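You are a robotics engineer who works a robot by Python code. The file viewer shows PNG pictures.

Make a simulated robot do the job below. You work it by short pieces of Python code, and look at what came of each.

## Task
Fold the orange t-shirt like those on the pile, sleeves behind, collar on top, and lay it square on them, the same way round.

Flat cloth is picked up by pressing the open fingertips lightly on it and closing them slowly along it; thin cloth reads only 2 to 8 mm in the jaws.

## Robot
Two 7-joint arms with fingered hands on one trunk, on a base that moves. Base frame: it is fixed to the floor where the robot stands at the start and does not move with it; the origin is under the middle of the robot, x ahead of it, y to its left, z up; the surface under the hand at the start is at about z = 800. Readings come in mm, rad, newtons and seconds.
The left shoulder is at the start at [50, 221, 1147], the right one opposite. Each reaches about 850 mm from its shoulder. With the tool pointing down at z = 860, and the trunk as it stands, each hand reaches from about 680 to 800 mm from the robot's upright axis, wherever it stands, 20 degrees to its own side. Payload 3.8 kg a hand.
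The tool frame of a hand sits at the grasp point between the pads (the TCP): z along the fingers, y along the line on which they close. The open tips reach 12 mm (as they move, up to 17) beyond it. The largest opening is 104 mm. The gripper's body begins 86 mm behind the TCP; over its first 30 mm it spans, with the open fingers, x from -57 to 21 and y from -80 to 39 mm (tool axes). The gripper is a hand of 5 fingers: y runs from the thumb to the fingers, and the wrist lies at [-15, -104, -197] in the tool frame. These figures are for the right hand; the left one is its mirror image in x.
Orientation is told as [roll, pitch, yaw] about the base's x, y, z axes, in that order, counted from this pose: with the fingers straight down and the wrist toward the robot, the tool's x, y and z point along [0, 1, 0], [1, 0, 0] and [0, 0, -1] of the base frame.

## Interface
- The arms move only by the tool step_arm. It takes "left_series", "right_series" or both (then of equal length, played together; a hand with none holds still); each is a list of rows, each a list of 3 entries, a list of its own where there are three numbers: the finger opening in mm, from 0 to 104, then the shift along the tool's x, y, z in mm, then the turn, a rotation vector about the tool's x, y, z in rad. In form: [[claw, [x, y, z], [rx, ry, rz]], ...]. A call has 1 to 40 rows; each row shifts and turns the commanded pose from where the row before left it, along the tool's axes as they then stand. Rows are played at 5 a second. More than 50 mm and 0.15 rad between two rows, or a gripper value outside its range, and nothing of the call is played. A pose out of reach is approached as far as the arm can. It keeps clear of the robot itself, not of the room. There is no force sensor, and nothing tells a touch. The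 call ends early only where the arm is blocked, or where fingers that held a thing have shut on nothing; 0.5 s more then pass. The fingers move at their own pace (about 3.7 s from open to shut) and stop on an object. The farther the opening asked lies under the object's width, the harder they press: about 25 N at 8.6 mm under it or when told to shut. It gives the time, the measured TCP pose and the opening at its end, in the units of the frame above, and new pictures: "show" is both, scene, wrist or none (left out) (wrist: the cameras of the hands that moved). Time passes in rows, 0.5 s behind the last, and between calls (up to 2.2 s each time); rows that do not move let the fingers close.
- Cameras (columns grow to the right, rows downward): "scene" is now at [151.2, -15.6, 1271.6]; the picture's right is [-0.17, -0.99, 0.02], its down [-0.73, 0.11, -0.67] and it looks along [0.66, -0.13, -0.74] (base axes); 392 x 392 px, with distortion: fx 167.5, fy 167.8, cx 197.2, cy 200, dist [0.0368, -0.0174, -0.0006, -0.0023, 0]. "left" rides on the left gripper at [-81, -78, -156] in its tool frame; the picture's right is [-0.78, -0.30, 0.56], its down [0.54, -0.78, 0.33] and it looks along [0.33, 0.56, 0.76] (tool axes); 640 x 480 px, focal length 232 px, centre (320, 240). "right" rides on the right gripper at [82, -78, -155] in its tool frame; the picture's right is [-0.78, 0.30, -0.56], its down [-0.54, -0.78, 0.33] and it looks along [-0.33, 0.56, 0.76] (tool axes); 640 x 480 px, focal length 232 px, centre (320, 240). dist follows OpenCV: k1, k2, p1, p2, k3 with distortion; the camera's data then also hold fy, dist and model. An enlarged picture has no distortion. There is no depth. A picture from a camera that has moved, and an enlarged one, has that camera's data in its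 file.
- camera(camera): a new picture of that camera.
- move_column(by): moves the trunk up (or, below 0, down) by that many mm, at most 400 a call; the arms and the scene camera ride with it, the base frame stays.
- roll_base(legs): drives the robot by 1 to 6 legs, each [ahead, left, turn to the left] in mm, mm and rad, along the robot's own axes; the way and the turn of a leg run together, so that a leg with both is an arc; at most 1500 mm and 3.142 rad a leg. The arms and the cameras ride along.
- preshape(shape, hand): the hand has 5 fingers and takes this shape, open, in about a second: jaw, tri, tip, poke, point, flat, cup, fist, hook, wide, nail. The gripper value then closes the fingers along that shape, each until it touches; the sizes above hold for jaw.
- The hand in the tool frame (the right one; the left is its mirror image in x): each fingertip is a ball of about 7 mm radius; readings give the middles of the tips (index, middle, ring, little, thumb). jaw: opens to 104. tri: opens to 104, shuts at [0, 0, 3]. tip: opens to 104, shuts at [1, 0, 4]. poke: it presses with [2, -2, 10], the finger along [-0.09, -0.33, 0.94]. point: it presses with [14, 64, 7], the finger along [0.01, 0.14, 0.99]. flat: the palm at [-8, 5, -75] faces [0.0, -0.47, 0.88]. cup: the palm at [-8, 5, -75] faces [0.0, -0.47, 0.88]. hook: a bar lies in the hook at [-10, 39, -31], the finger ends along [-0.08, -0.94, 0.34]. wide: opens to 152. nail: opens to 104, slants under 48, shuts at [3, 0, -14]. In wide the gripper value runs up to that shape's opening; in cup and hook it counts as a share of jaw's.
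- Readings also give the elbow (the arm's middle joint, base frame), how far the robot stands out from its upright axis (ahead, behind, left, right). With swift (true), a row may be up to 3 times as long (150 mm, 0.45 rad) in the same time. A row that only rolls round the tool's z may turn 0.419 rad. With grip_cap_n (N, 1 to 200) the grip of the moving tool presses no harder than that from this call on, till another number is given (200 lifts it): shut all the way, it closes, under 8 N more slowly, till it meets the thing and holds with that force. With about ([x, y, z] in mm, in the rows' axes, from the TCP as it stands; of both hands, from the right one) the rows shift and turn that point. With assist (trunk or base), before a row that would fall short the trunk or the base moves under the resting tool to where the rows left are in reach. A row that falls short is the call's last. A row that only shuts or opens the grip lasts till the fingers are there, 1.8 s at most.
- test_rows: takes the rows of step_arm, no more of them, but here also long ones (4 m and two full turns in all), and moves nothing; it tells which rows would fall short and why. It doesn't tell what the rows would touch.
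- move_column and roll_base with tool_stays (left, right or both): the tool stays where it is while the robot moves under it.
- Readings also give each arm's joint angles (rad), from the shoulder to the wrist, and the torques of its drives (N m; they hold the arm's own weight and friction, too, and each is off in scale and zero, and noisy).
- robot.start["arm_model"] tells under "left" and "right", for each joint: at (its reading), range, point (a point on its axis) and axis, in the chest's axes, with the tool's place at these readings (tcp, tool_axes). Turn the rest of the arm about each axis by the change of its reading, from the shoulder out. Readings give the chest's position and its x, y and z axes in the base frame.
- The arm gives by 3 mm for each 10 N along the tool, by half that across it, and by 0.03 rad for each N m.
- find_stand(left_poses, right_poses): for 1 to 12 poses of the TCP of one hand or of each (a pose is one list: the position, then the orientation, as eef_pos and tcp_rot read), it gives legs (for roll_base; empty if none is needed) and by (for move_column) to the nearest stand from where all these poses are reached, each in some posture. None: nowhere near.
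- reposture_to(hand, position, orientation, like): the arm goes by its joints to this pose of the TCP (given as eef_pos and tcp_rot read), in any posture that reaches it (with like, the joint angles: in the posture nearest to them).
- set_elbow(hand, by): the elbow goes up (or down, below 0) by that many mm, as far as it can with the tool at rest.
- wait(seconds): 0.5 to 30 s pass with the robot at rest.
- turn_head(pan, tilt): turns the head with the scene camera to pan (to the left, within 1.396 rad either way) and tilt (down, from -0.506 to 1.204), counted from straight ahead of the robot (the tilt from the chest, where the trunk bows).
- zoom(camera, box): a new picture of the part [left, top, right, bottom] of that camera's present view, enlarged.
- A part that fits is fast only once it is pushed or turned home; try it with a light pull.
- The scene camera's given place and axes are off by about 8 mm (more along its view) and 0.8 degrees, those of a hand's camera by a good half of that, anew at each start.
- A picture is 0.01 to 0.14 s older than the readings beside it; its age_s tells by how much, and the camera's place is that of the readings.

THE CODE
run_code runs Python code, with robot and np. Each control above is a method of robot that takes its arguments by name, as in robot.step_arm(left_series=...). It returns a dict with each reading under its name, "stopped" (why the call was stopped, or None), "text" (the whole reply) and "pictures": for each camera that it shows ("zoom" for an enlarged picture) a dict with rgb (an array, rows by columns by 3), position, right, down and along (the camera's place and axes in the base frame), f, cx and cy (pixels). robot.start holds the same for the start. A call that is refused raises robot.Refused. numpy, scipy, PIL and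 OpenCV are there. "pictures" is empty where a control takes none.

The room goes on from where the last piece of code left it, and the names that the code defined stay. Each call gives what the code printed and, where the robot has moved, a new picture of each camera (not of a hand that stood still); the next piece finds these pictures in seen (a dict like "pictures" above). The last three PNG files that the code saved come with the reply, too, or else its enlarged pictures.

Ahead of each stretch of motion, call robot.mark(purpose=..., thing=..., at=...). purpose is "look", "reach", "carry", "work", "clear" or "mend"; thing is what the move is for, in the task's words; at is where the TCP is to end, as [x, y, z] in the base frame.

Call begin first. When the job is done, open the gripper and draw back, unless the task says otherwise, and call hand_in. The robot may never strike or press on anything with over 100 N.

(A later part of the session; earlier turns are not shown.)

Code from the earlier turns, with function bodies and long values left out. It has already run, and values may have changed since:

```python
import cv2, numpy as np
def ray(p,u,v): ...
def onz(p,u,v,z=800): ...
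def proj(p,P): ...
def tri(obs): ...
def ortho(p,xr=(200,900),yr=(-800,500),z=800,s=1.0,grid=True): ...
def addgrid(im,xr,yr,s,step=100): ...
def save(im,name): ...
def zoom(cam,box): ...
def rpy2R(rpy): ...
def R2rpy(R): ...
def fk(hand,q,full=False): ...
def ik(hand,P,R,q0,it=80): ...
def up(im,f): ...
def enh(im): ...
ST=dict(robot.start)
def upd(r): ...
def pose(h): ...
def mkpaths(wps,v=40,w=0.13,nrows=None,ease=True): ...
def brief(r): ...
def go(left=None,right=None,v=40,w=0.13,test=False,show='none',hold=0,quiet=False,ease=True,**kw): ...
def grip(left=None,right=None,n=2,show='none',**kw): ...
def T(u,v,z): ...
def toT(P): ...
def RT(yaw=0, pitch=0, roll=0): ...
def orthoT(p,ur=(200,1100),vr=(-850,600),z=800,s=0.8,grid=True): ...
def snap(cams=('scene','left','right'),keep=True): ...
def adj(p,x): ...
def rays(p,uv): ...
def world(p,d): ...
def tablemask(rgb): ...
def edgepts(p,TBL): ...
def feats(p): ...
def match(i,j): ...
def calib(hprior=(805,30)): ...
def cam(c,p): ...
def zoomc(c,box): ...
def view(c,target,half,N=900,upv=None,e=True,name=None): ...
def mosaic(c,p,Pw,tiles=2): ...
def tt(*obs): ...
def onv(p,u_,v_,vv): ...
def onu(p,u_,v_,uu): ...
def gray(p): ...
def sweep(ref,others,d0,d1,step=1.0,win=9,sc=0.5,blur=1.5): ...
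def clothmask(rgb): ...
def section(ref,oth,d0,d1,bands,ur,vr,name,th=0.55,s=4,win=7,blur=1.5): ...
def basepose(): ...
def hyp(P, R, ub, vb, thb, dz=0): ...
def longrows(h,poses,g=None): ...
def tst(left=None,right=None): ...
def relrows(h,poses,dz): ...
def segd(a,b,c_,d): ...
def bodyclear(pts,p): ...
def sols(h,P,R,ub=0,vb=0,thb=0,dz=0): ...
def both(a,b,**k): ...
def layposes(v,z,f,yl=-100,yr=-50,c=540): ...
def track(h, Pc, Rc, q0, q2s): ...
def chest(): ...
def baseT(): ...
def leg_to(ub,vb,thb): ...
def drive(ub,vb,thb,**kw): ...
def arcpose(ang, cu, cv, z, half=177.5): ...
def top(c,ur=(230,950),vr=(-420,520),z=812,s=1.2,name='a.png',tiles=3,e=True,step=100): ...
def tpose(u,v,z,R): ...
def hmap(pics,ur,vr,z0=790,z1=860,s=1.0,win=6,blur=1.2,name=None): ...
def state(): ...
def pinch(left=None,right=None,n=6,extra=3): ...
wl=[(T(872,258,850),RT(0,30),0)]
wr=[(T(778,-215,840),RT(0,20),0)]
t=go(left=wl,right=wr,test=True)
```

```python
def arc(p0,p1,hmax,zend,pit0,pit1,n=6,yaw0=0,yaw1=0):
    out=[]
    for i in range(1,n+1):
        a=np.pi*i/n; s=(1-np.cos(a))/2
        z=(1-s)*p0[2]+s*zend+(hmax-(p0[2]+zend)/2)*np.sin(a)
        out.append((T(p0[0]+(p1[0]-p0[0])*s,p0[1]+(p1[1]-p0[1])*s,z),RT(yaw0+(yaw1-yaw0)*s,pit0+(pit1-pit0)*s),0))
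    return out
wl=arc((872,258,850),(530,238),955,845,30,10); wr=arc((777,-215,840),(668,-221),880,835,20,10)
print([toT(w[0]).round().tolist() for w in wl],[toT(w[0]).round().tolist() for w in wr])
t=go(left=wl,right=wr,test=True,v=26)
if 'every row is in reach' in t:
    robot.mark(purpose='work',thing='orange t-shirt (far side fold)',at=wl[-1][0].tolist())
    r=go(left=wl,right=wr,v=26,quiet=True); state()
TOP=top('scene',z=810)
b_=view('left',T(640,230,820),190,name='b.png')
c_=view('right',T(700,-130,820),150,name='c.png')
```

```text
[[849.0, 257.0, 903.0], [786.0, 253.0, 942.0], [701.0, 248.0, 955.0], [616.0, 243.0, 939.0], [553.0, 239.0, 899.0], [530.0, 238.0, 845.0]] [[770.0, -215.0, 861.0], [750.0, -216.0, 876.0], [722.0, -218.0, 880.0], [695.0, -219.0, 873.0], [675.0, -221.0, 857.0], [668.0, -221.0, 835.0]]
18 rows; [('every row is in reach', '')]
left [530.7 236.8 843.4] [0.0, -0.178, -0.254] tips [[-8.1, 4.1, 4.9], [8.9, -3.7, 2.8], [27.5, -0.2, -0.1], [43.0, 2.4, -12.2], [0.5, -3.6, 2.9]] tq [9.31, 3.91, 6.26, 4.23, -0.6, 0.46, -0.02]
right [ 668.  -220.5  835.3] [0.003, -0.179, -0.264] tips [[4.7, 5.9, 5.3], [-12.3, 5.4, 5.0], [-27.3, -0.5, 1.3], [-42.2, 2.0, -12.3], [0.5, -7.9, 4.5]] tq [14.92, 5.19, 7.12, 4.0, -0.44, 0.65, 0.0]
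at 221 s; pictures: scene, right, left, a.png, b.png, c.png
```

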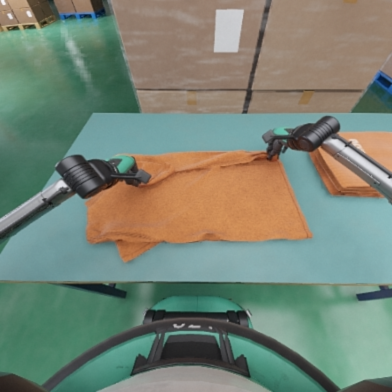

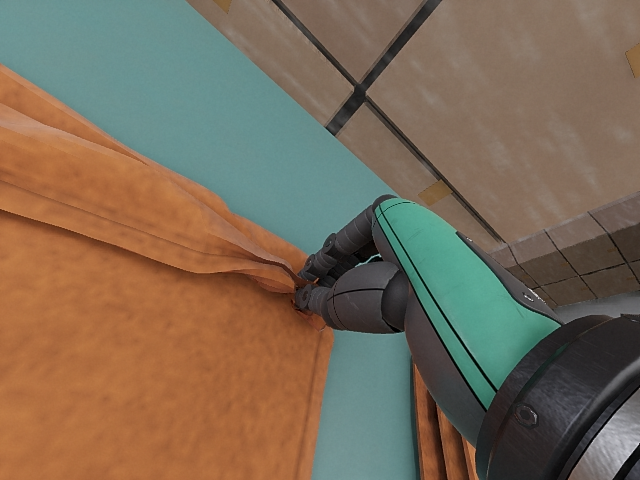

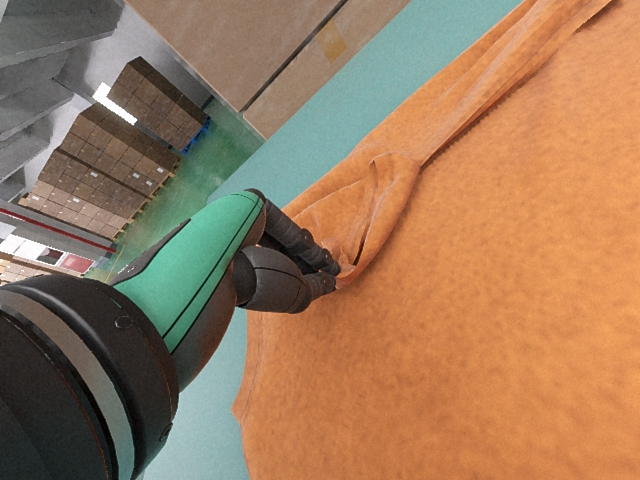

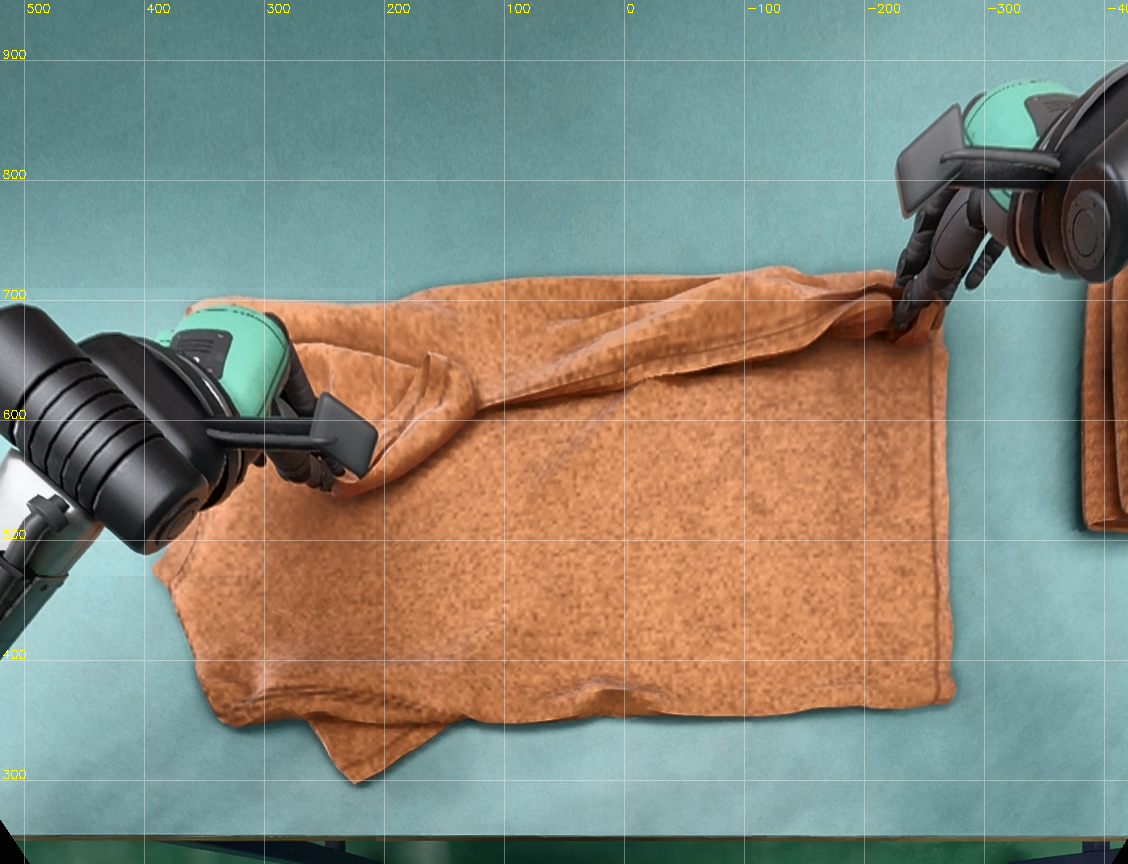

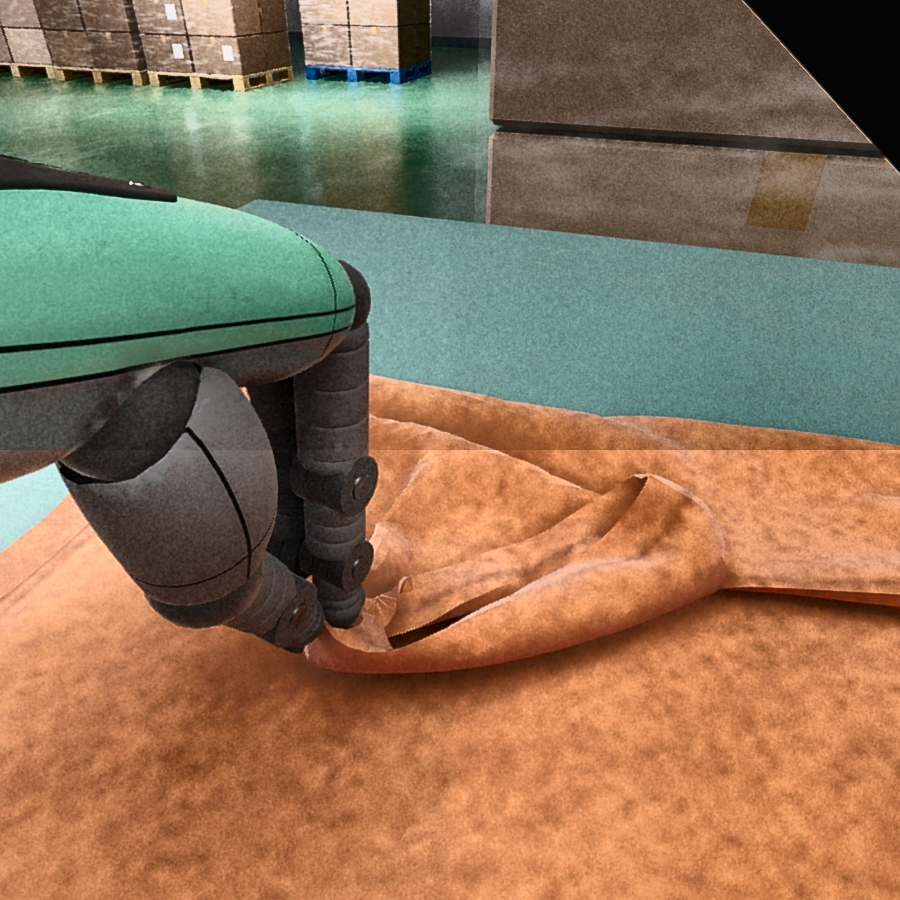

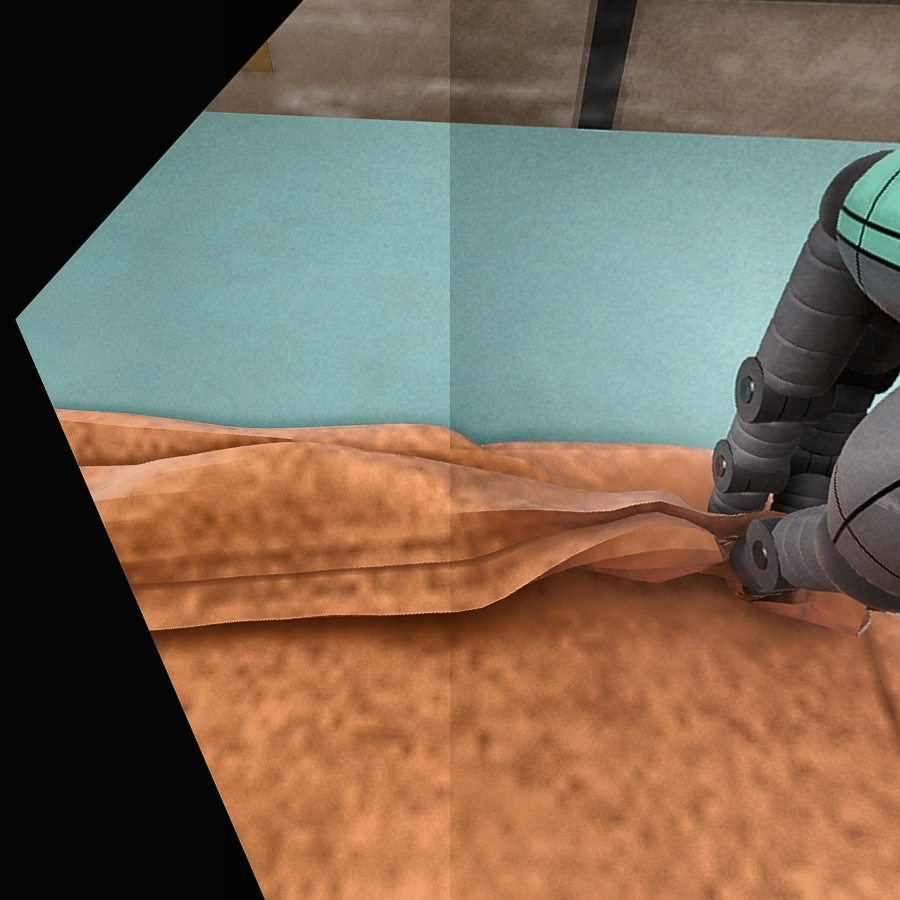

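```python
r=go(left=[(T(522,238,828),RT(0,12),0)],right=[(T(664,-223,826),RT(0,12),0)],v=12,quiet=True)
robot.mark(purpose='clear',thing='orange t-shirt',at=T(490,300,930).tolist())
r=grip(left=30,right=30,n=1)
wl=[(T(510,240,865),RT(0,10),34),(T(480,330,940),RT(0,0),34)]
wr=[(T(655,-225,865),RT(0,10),34),(T(500,-270,940),RT(0,0),34)]
t=go(left=wl,right=wr,test=True)
if 'every row is in reach' in t: r=go(left=wl,right=wr,v=32,quiet=True)
TOP=top('scene',z=810)
```

```text
t=223.4 stopped=None
 left T[521.7, 237.9, 828.2] rot [0.0, -0.208, -0.262] grip 31.0 q [0.39, 0.98, -0.59, 2.29, 0.26, -1.21, 0.99]
 right T[664.0, -223.0, 825.8] rot [0.003, -0.208, -0.263] grip 31.0 q [0.84, 0.91, -0.81, 1.72, 0.54, -0.94, 0.75]
7 rows; [('every row is in reach', '')]
at 225 s; pictures: scene, right, left, a.png
```

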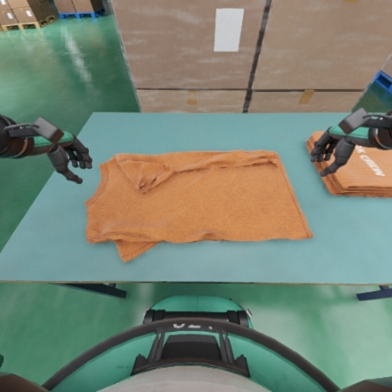

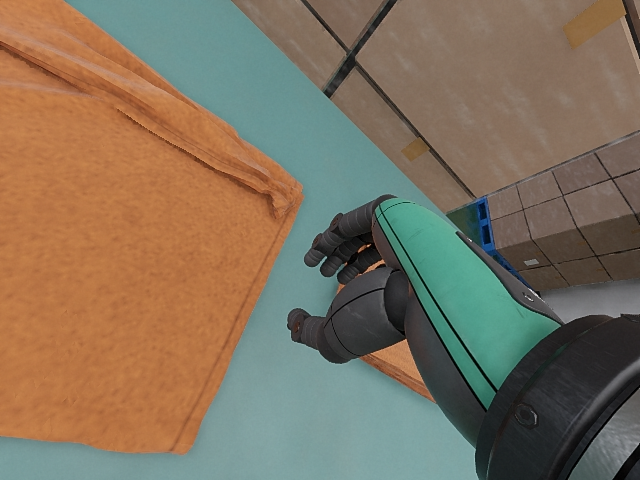

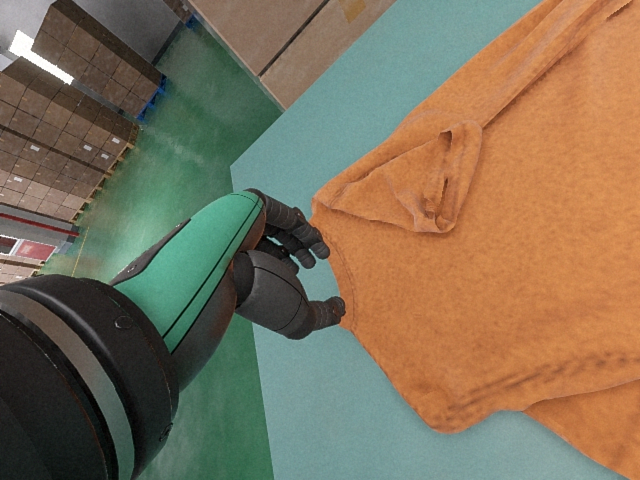

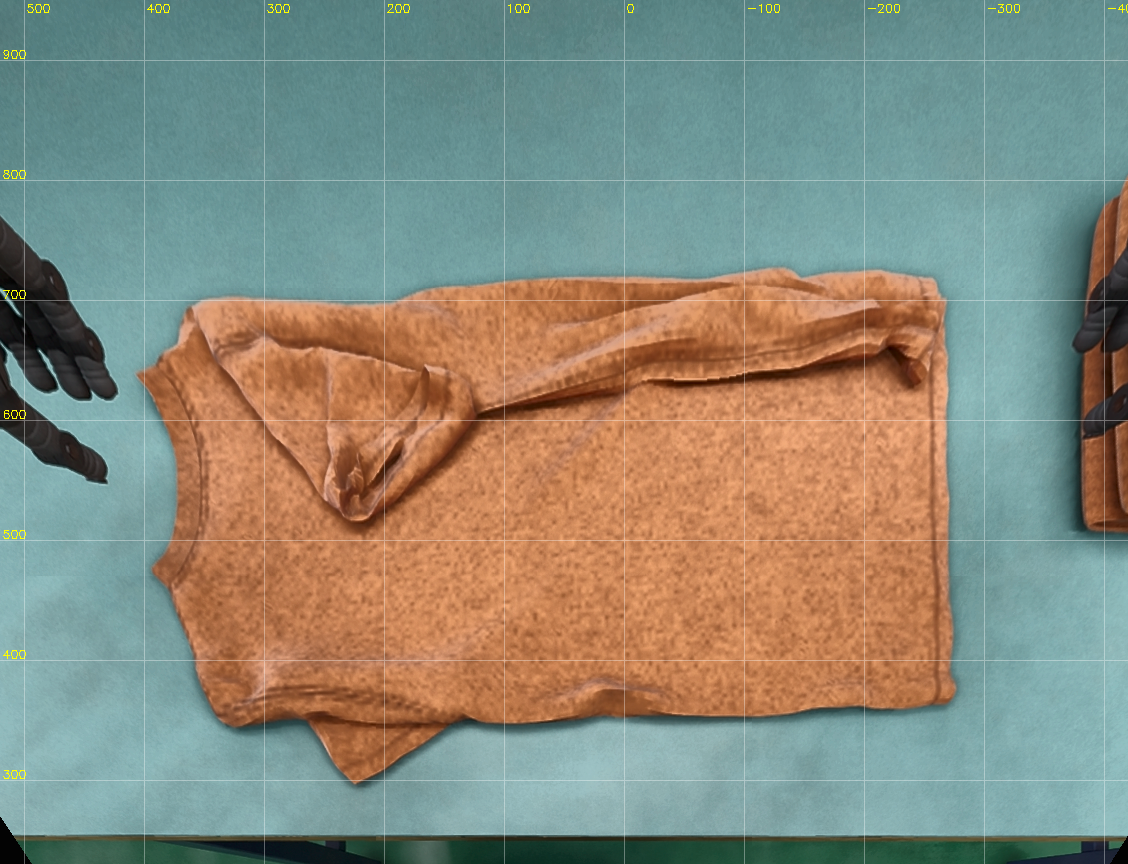

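```python
for ub,dz in[(-70,70),(-90,70),(-70,100)]:
    L=[hyp(p,R,ub,40,0,dz) for p,R in[(T(305,224,900),RT(0)),(T(305,224,814),RT(0)),(T(240,230,865),RT(0,-20)),(T(434,240,1000),RT(0,-10)),(T(630,250,835),RT(0,0))]]
    Rr=[hyp(p,R,ub,40,0,dz) for p,R in[(T(366,-250,900),RT(0)),(T(366,-250,812),RT(0)),(T(372,-250,840),RT(0,-10)),(T(463,-245,890),RT(0,-10)),(T(540,-240,825),RT(0,-10))]]
    print(ub,dz); tst(L,Rr)
```

```text
-70 70
   [('left ', 'row 1 (row 1: joint 4 at its end (1 is at the shoulder); short by 62.0 mm and 0.0 rad; another posture of the arm reaches the last pose; with assist the robot looks for a place from which the rows are in reach)')]
-90 70
   [('every', '')]
-70 100
   [('every', '')]
at 225 s; pictures: scene
```

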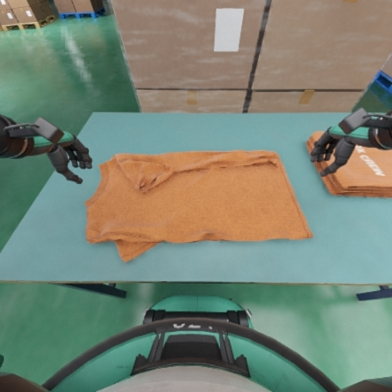

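```python
robot.mark(purpose='reach',thing='orange t-shirt (near cuff and hem corner)',at=T(305,224,814).tolist())
r=drive(-55,30,0)
r=upd(robot.move_column(by=100)); print(toT(ST['chest position']))
C6=snap()
wl=[(T(312,230,880),RT(0),32)]; wr=[(T(370,-250,880),RT(0),32)]
t=go(left=wl,right=wr,test=True)
if 'every row is in reach' in t: r=go(left=wl,right=wr)
C7=snap()
top('left',(260,440),(80,340),z=803,s=4,name='a.png',step=20)
top('right',(310,470),(-310,-80),z=803,s=4,name='b.png',step=20)
TOP=top('scene',z=805,name='c.png')
```

```text
t=227.2 stopped=None
 left T[385.1, 317.9, 939.5] rot [-0.002, -0.002, -0.26] grip 33.8 q [0.14, 1.38, 0.09, 2.37, 1.04, -1.29, 0.8]
 right T[405.2, -281.6, 939.6] rot [-0.009, 0.0, -0.262] grip 34.2 q [0.8, 1.56, -0.61, 2.26, 1.13, -1.12, 0.8]
base [-53.7, 29.4, -0.1] [530.0, 370.0, 580.0, 580.0]
[ -69.8534   30.3625 1238.5   ]
6 rows; [('every row is in reach', '')]
t=230.9 stopped=None
 left T[313.0, 230.0, 881.5] rot [0.0, -0.007, -0.262] grip 33.1 q [0.02, 1.03, -0.5, 2.39, 0.3, -1.26, 0.99]
 right T[371.4, -250.2, 881.0] rot [-0.005, 0.0, -0.26] grip 32.4 q [0.27, 1.27, -0.62, 2.17, 0.58, -0.99, 0.95]
at 231 s; pictures: scene, right, left, a.png, b.png, c.png
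```

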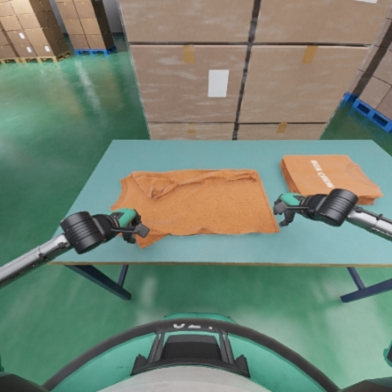

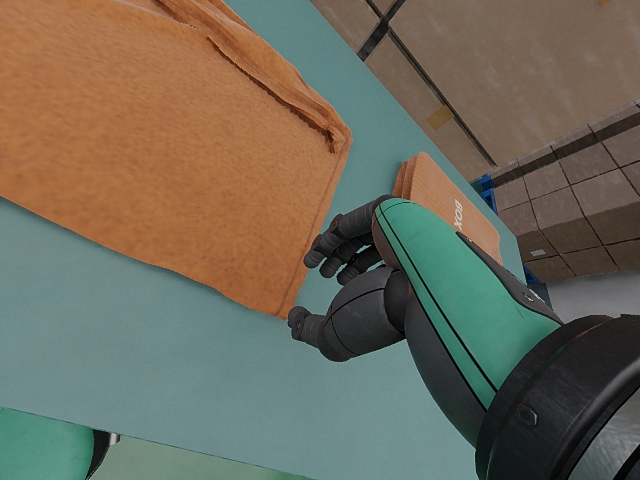

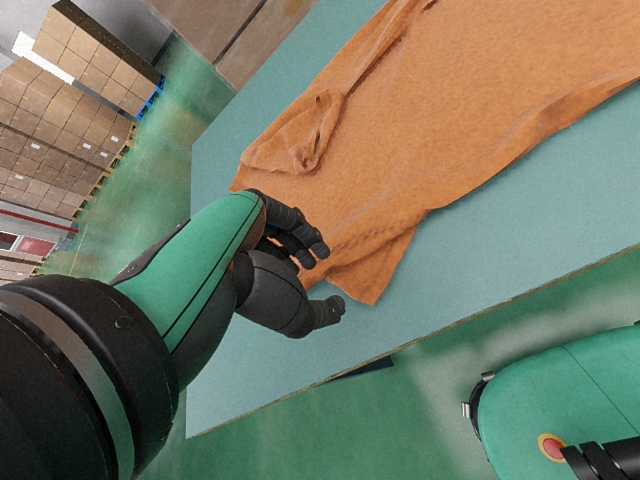

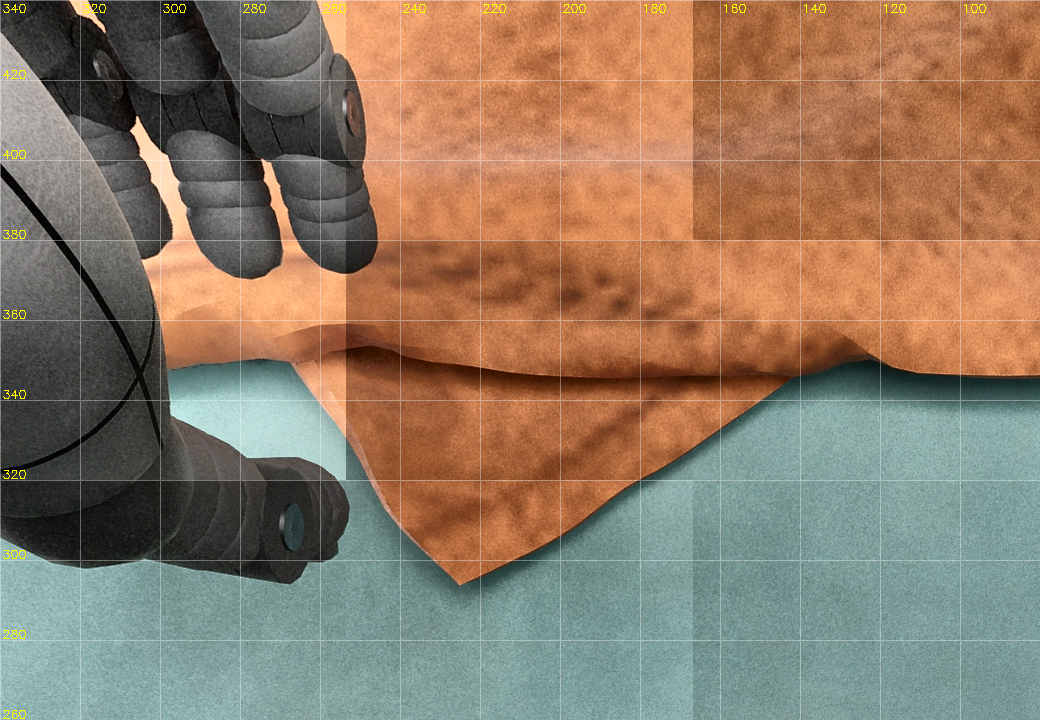

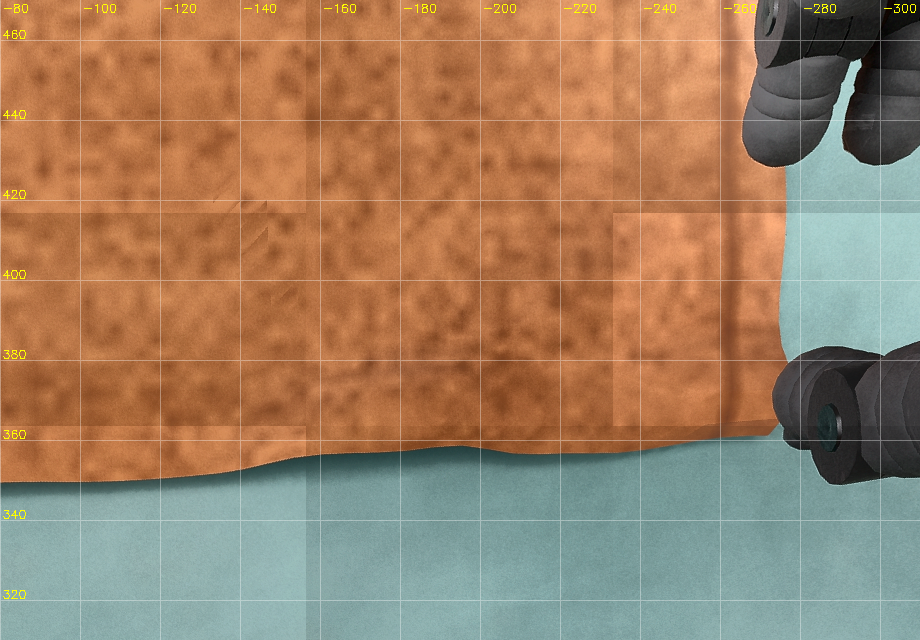

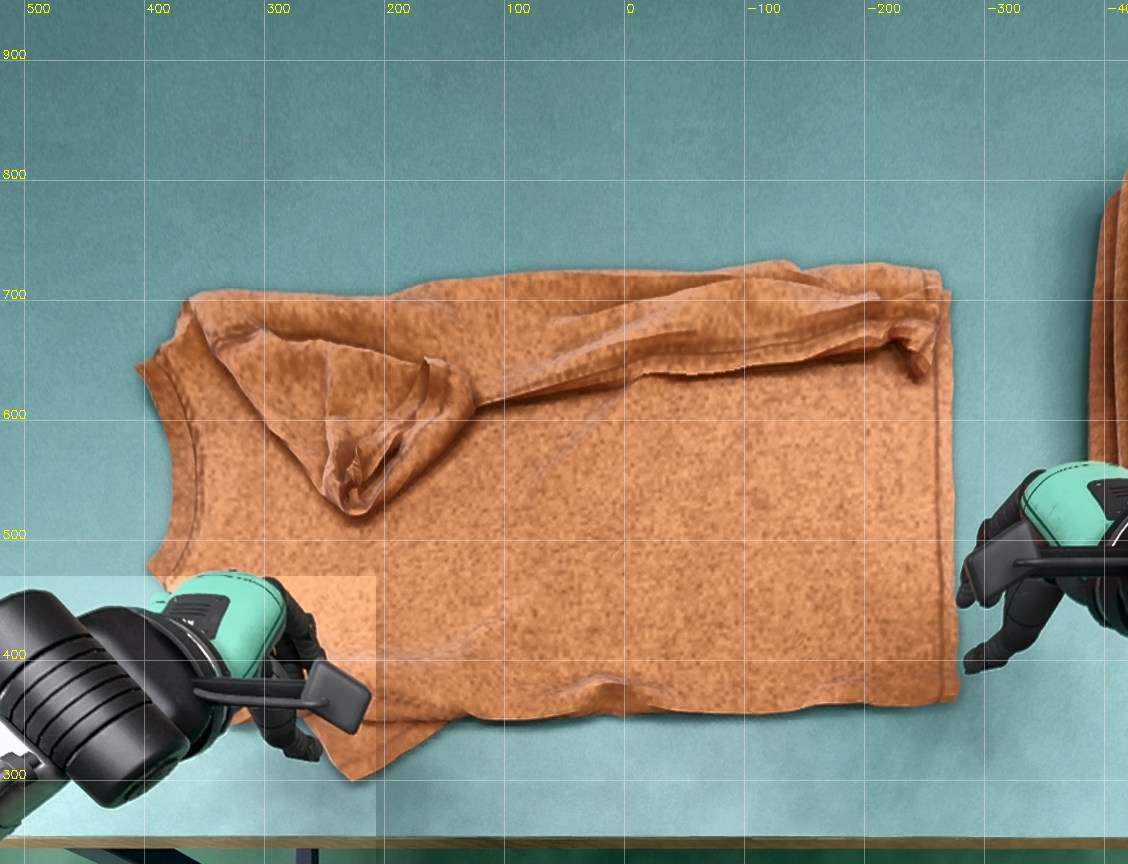

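```python
r=go(left=[(T(305,224,845),RT(0),32),(T(304,224,812),RT(0),32)],right=[(T(367,-252,845),RT(0),32),(T(366,-252,810),RT(0),32)],v=[20,11],quiet=True); state()
```

```text
left [305.  223.9 813.3] [0.002, 0.002, -0.262] tips [[-6.3, 23.4, 2.5], [11.1, 21.9, 4.0], [26.6, 22.9, 0.4], [41.8, 26.3, -13.2], [0.4, -23.6, 3.3]] tq [3.82, 4.33, 3.35, 4.51, -0.32, 0.35, -0.03]
right [ 366.4 -252.2  811.2] [0.004, -0.002, -0.26] tips [[5.6, 23.5, 4.7], [-10.3, 22.5, 3.1], [-27.1, 23.5, 1.1], [-43.3, 25.6, -12.2], [0.1, -24.4, 2.7]] tq [7.13, 7.4, 5.16, 3.39, -0.4, 0.37, 0.0]
at 232 s; pictures: scene, right, left
```

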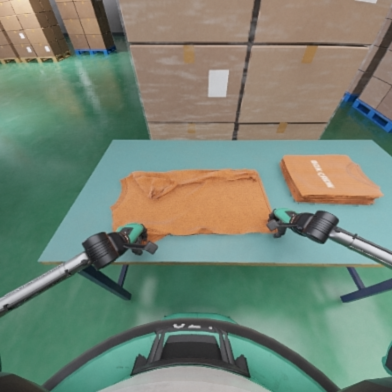

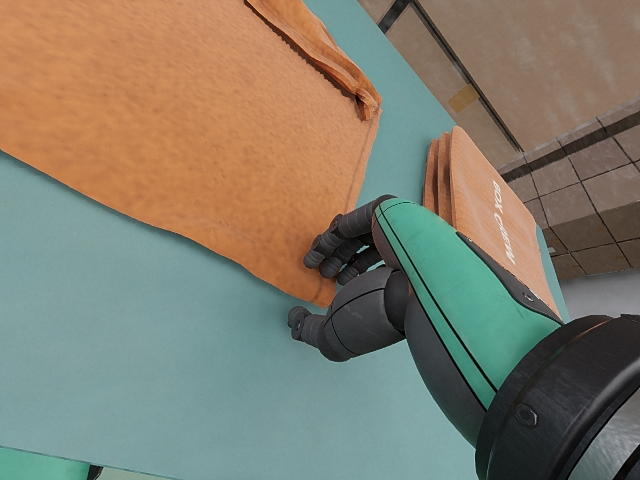

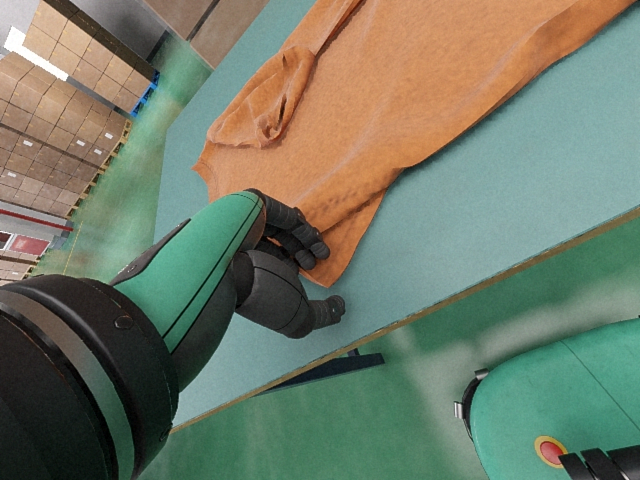

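```python
r=pinch(left=7,right=8)
a_=view('left',T(310,224,810),60,name='b.png'); b_=view('right',T(374,-252,810),60,name='c.png')
```

```text
None 234.3
left [311.5 224.  814. ] [0.0, 0.0, -0.262] tips [[-6.8, 4.3, 4.8], [11.1, 0.9, 4.1], [28.2, 0.7, 0.1], [43.0, 2.4, -12.0], [0.6, -6.6, 4.9]] tq [4.71, 4.43, 3.21, 4.22, -0.2, 0.01, -0.08]
right [ 373.9 -251.7  812.4] [0.004, -0.003, -0.26] tips [[7.1, 3.5, 4.4], [-10.5, 1.9, 4.1], [-28.1, -1.3, 1.4], [-43.7, 2.2, -11.0], [-0.1, -11.8, 3.9]] tq [6.59, 7.41, 4.2, 3.06, -0.07, -0.09, -0.1]
at 235 s; pictures: scene, right, left, b.png, c.png
```

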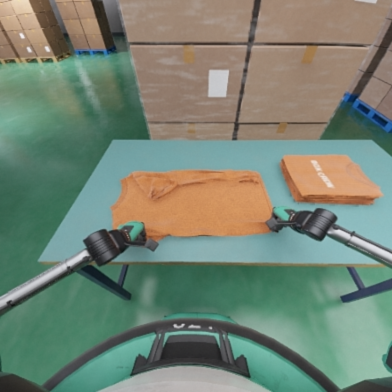

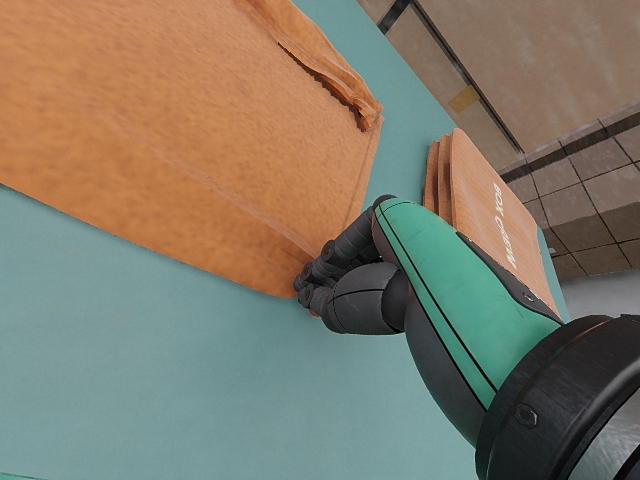

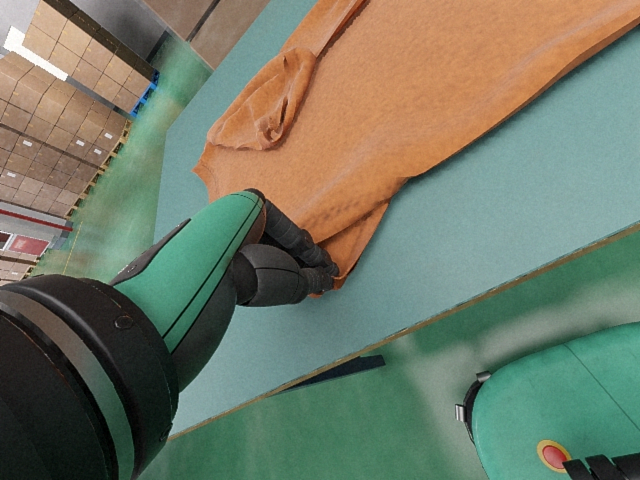

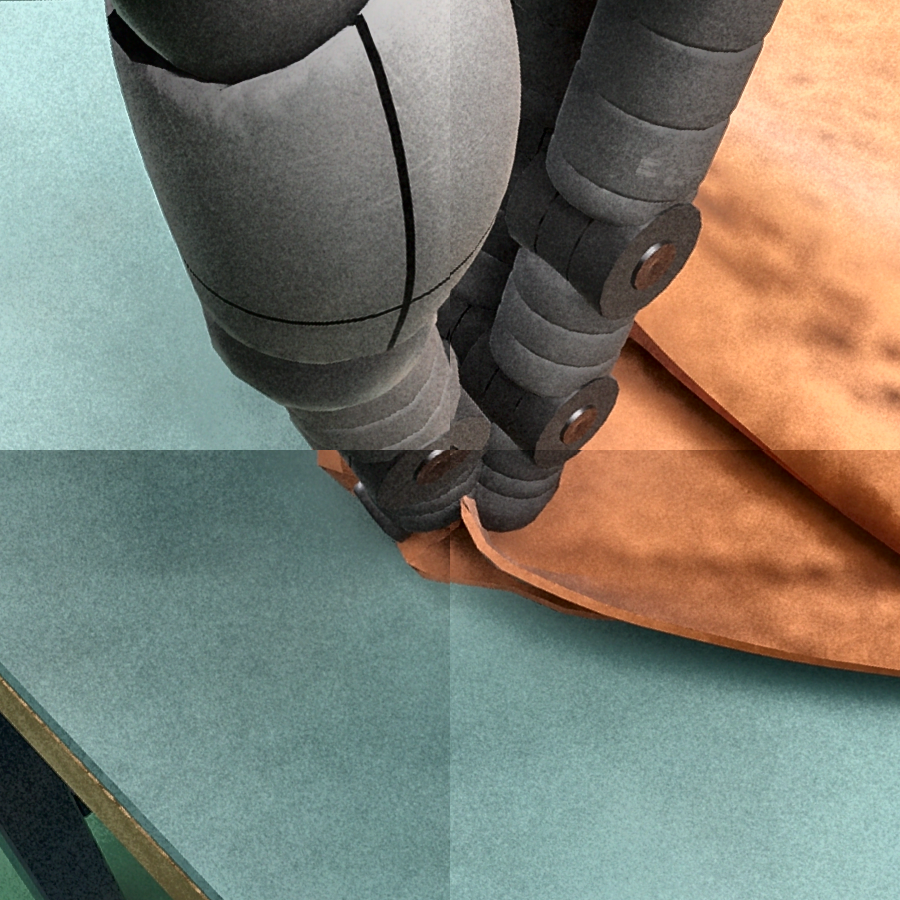

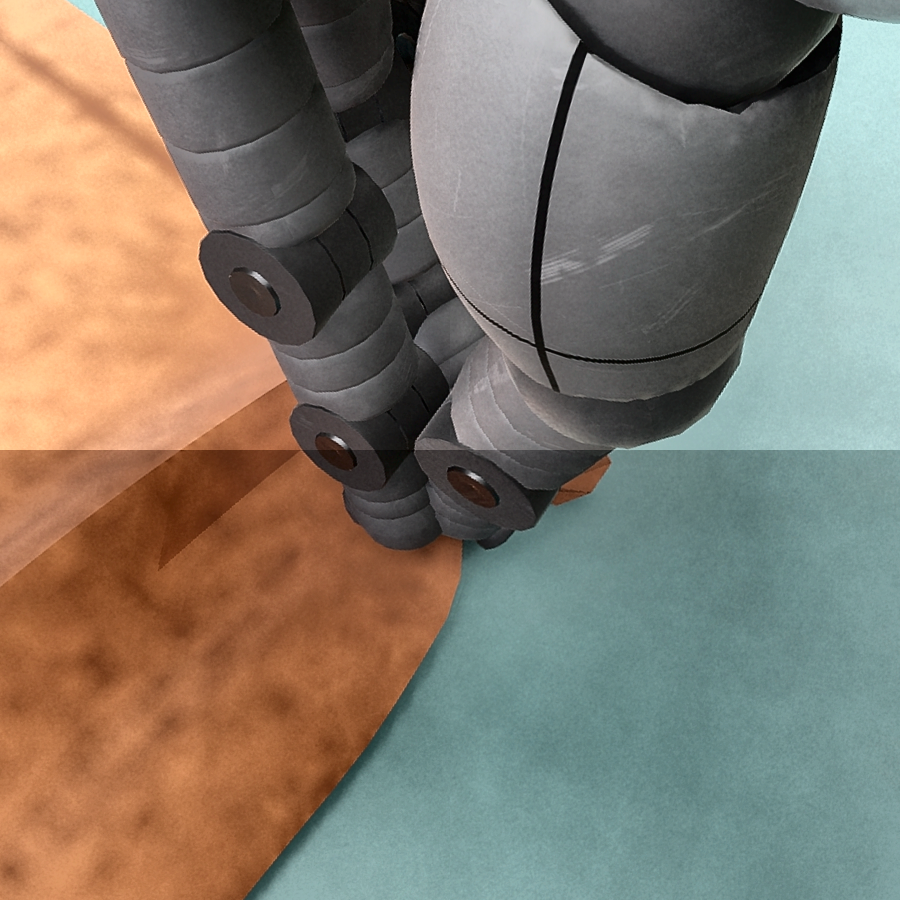

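```python
robot.mark(purpose='work',thing='orange t-shirt (near sleeve)',at=T(245,228,850).tolist())
wl=[(T(300,225,832),RT(0,-3),0),(T(245,228,850),RT(0,-18),0)]; wr=[(T(372,-252,824),RT(0),0),(T(370,-252,834),RT(0),0)]
t=go(left=wl,right=wr,test=True)
if 'every row is in reach' in t: r=go(left=wl,right=wr,v=16,quiet=True); state()
TOP=top('scene',z=805,name='a.png',ur=(180,800))
a_=view('left',T(310,200,820),130,name='b.png'); b_=view('right',T(374,-240,810),70,name='c.png')
```

```text
4 rows; [('every row is in reach', '')]
left [244.7 228.3 849. ] [-0.002, 0.314, -0.257] tips [[-6.8, 4.3, 4.8], [11.5, -1.1, 3.6], [28.2, 0.7, 0.1], [42.0, 2.4, -11.6], [1.1, -0.5, 2.9]] tq [5.43, 5.54, 5.26, 4.7, -0.19, 0.35, -0.06]
right [ 370.4 -252.3  832.1] [0.004, -0.002, -0.26] tips [[7.1, 3.5, 4.4], [-6.9, 5.2, 6.2], [-28.1, -1.3, 1.4], [-43.7, 2.2, -11.0], [1.7, -2.7, 2.6]] tq [8.64, 7.48, 6.1, 3.65, -0.41, 0.47, -0.03]
at 237 s; pictures: scene, right, left, a.png, b.png, c.png
```

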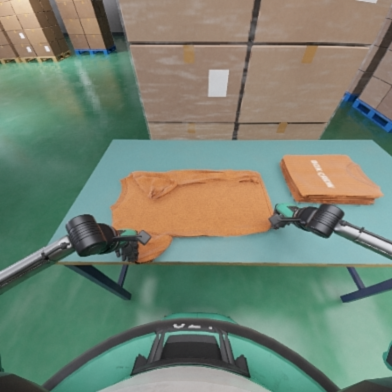

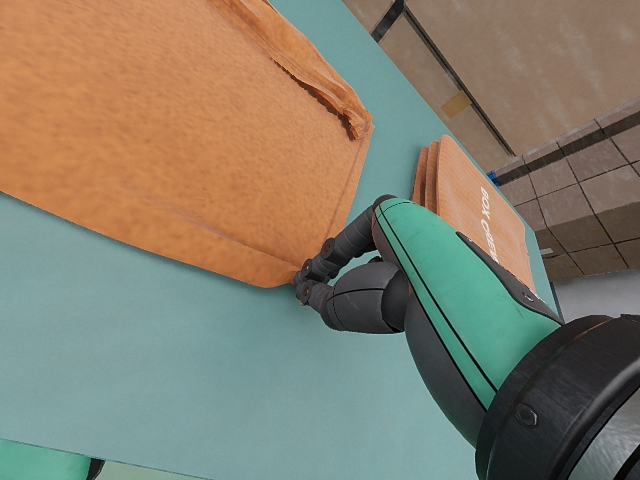

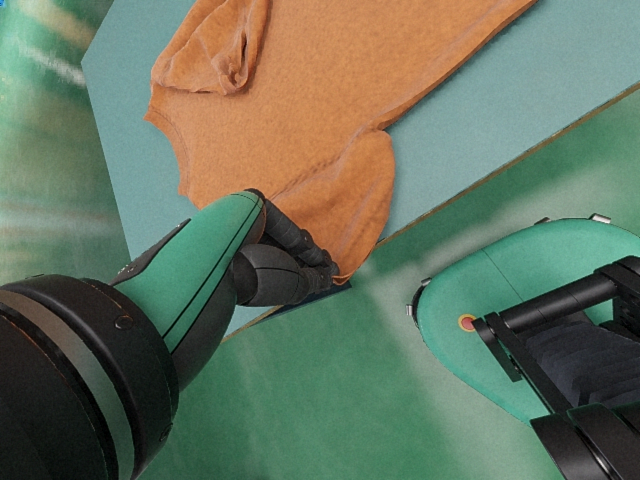

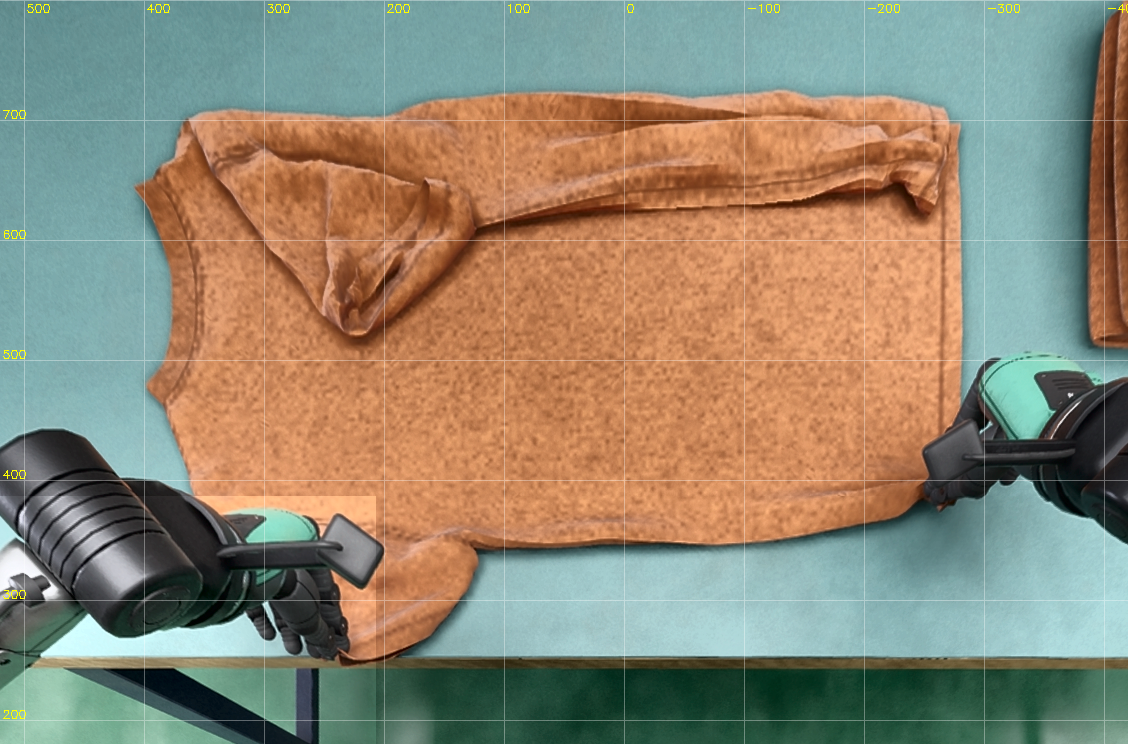

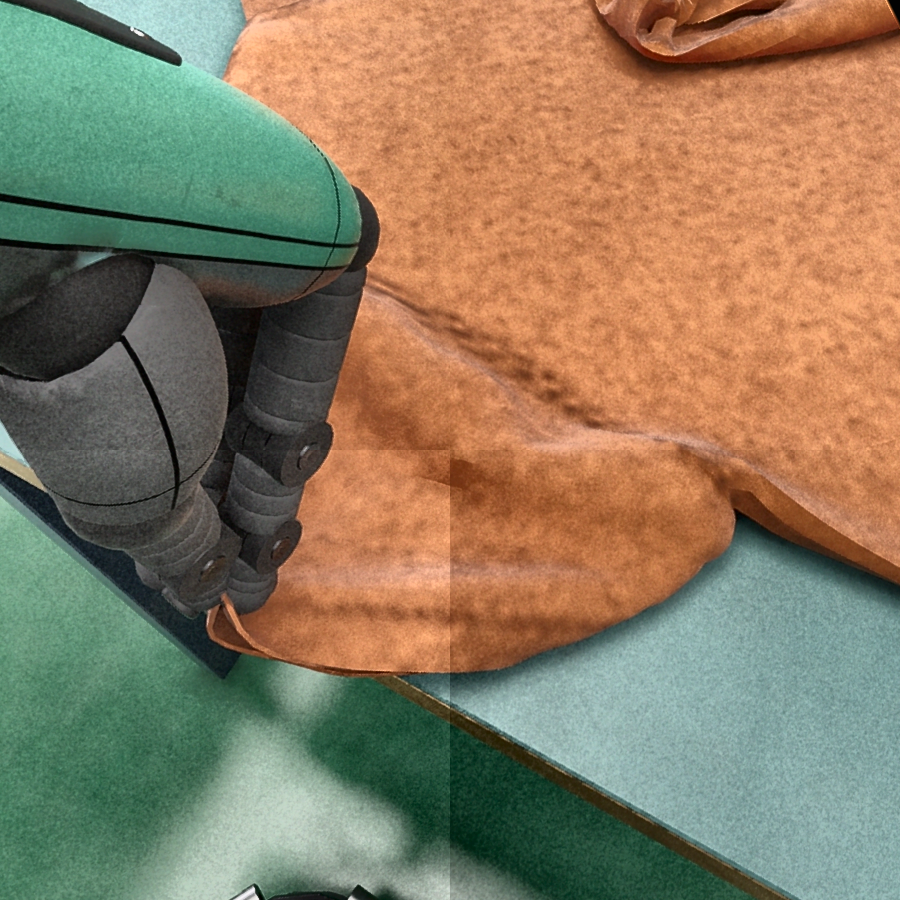

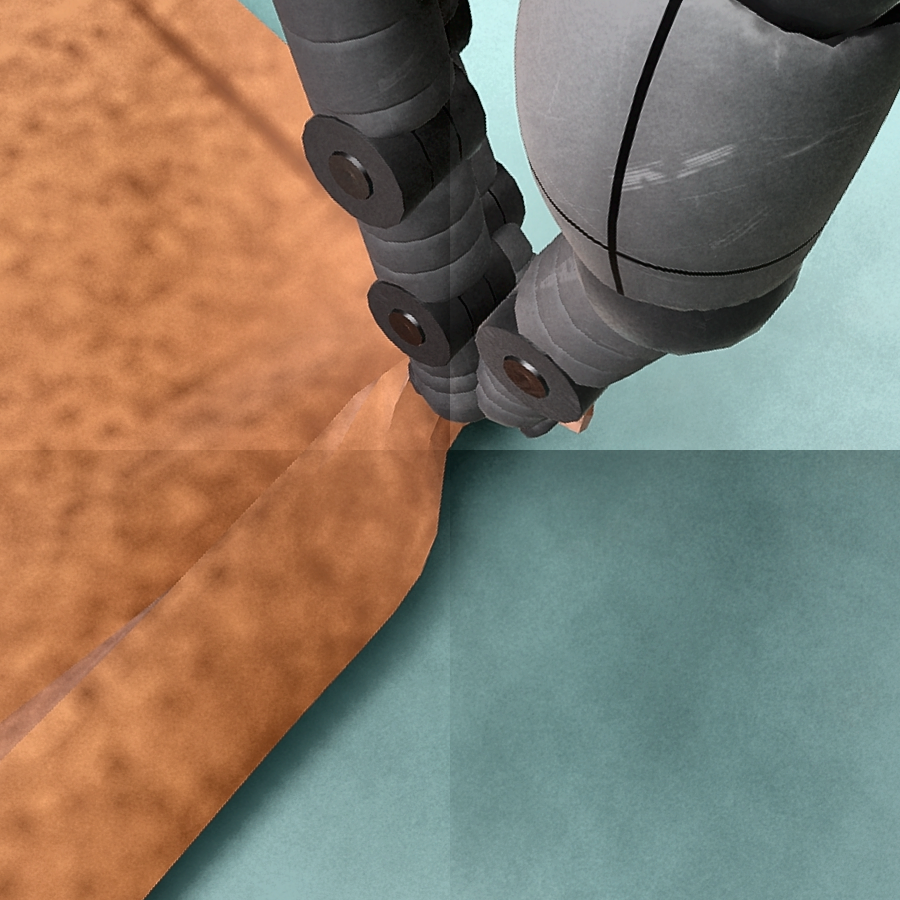

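```python
import inspect
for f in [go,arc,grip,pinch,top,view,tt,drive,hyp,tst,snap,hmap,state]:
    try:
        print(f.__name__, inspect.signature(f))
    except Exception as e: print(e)
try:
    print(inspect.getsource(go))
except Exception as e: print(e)
state()
P=snap()
print(type(P), P.keys() if hasattr(P,'keys') else None)
```

```text
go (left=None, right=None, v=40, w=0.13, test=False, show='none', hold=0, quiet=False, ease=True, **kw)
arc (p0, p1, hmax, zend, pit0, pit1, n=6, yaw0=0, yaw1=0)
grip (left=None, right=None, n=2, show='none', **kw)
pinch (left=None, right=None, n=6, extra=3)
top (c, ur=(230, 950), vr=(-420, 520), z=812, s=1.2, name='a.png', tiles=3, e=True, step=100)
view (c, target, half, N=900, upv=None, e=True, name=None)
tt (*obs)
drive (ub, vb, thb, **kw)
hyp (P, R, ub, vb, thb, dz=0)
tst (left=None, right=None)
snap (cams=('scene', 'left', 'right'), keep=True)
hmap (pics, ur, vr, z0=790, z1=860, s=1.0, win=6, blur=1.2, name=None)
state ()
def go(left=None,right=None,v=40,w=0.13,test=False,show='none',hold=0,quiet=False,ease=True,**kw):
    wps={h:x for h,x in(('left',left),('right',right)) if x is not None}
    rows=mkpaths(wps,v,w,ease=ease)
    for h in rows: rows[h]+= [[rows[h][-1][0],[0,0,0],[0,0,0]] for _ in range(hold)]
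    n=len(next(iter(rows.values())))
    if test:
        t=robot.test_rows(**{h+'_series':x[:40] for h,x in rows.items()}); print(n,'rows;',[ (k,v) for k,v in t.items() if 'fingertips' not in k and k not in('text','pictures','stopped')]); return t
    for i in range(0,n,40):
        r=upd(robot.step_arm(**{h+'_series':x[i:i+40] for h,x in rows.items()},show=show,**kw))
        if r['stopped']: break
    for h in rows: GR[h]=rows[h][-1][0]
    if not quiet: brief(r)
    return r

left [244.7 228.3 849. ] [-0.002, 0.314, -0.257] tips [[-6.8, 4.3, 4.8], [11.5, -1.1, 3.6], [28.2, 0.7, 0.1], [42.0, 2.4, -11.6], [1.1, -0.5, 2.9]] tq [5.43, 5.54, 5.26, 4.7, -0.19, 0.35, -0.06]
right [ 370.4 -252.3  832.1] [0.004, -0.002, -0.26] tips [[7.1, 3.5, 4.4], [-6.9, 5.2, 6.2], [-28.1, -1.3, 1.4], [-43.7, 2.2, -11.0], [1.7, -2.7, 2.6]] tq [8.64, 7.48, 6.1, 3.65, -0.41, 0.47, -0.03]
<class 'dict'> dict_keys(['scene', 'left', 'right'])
at 237 s; pictures: none, as the robot has not moved
```

```python
from PIL import Image
Image.fromarray(P['scene']['rgb']).resize((1000,1000),Image.LANCZOS).save('s.png')
Image.fromarray(P['left']['rgb']).resize((1280,960),Image.LANCZOS).save('l.png')
Image.fromarray(P['right']['rgb']).resize((1280,960),Image.LANCZOS).save('r.png')
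```

```text
at 237 s; pictures: s.png, l.png, r.png
```

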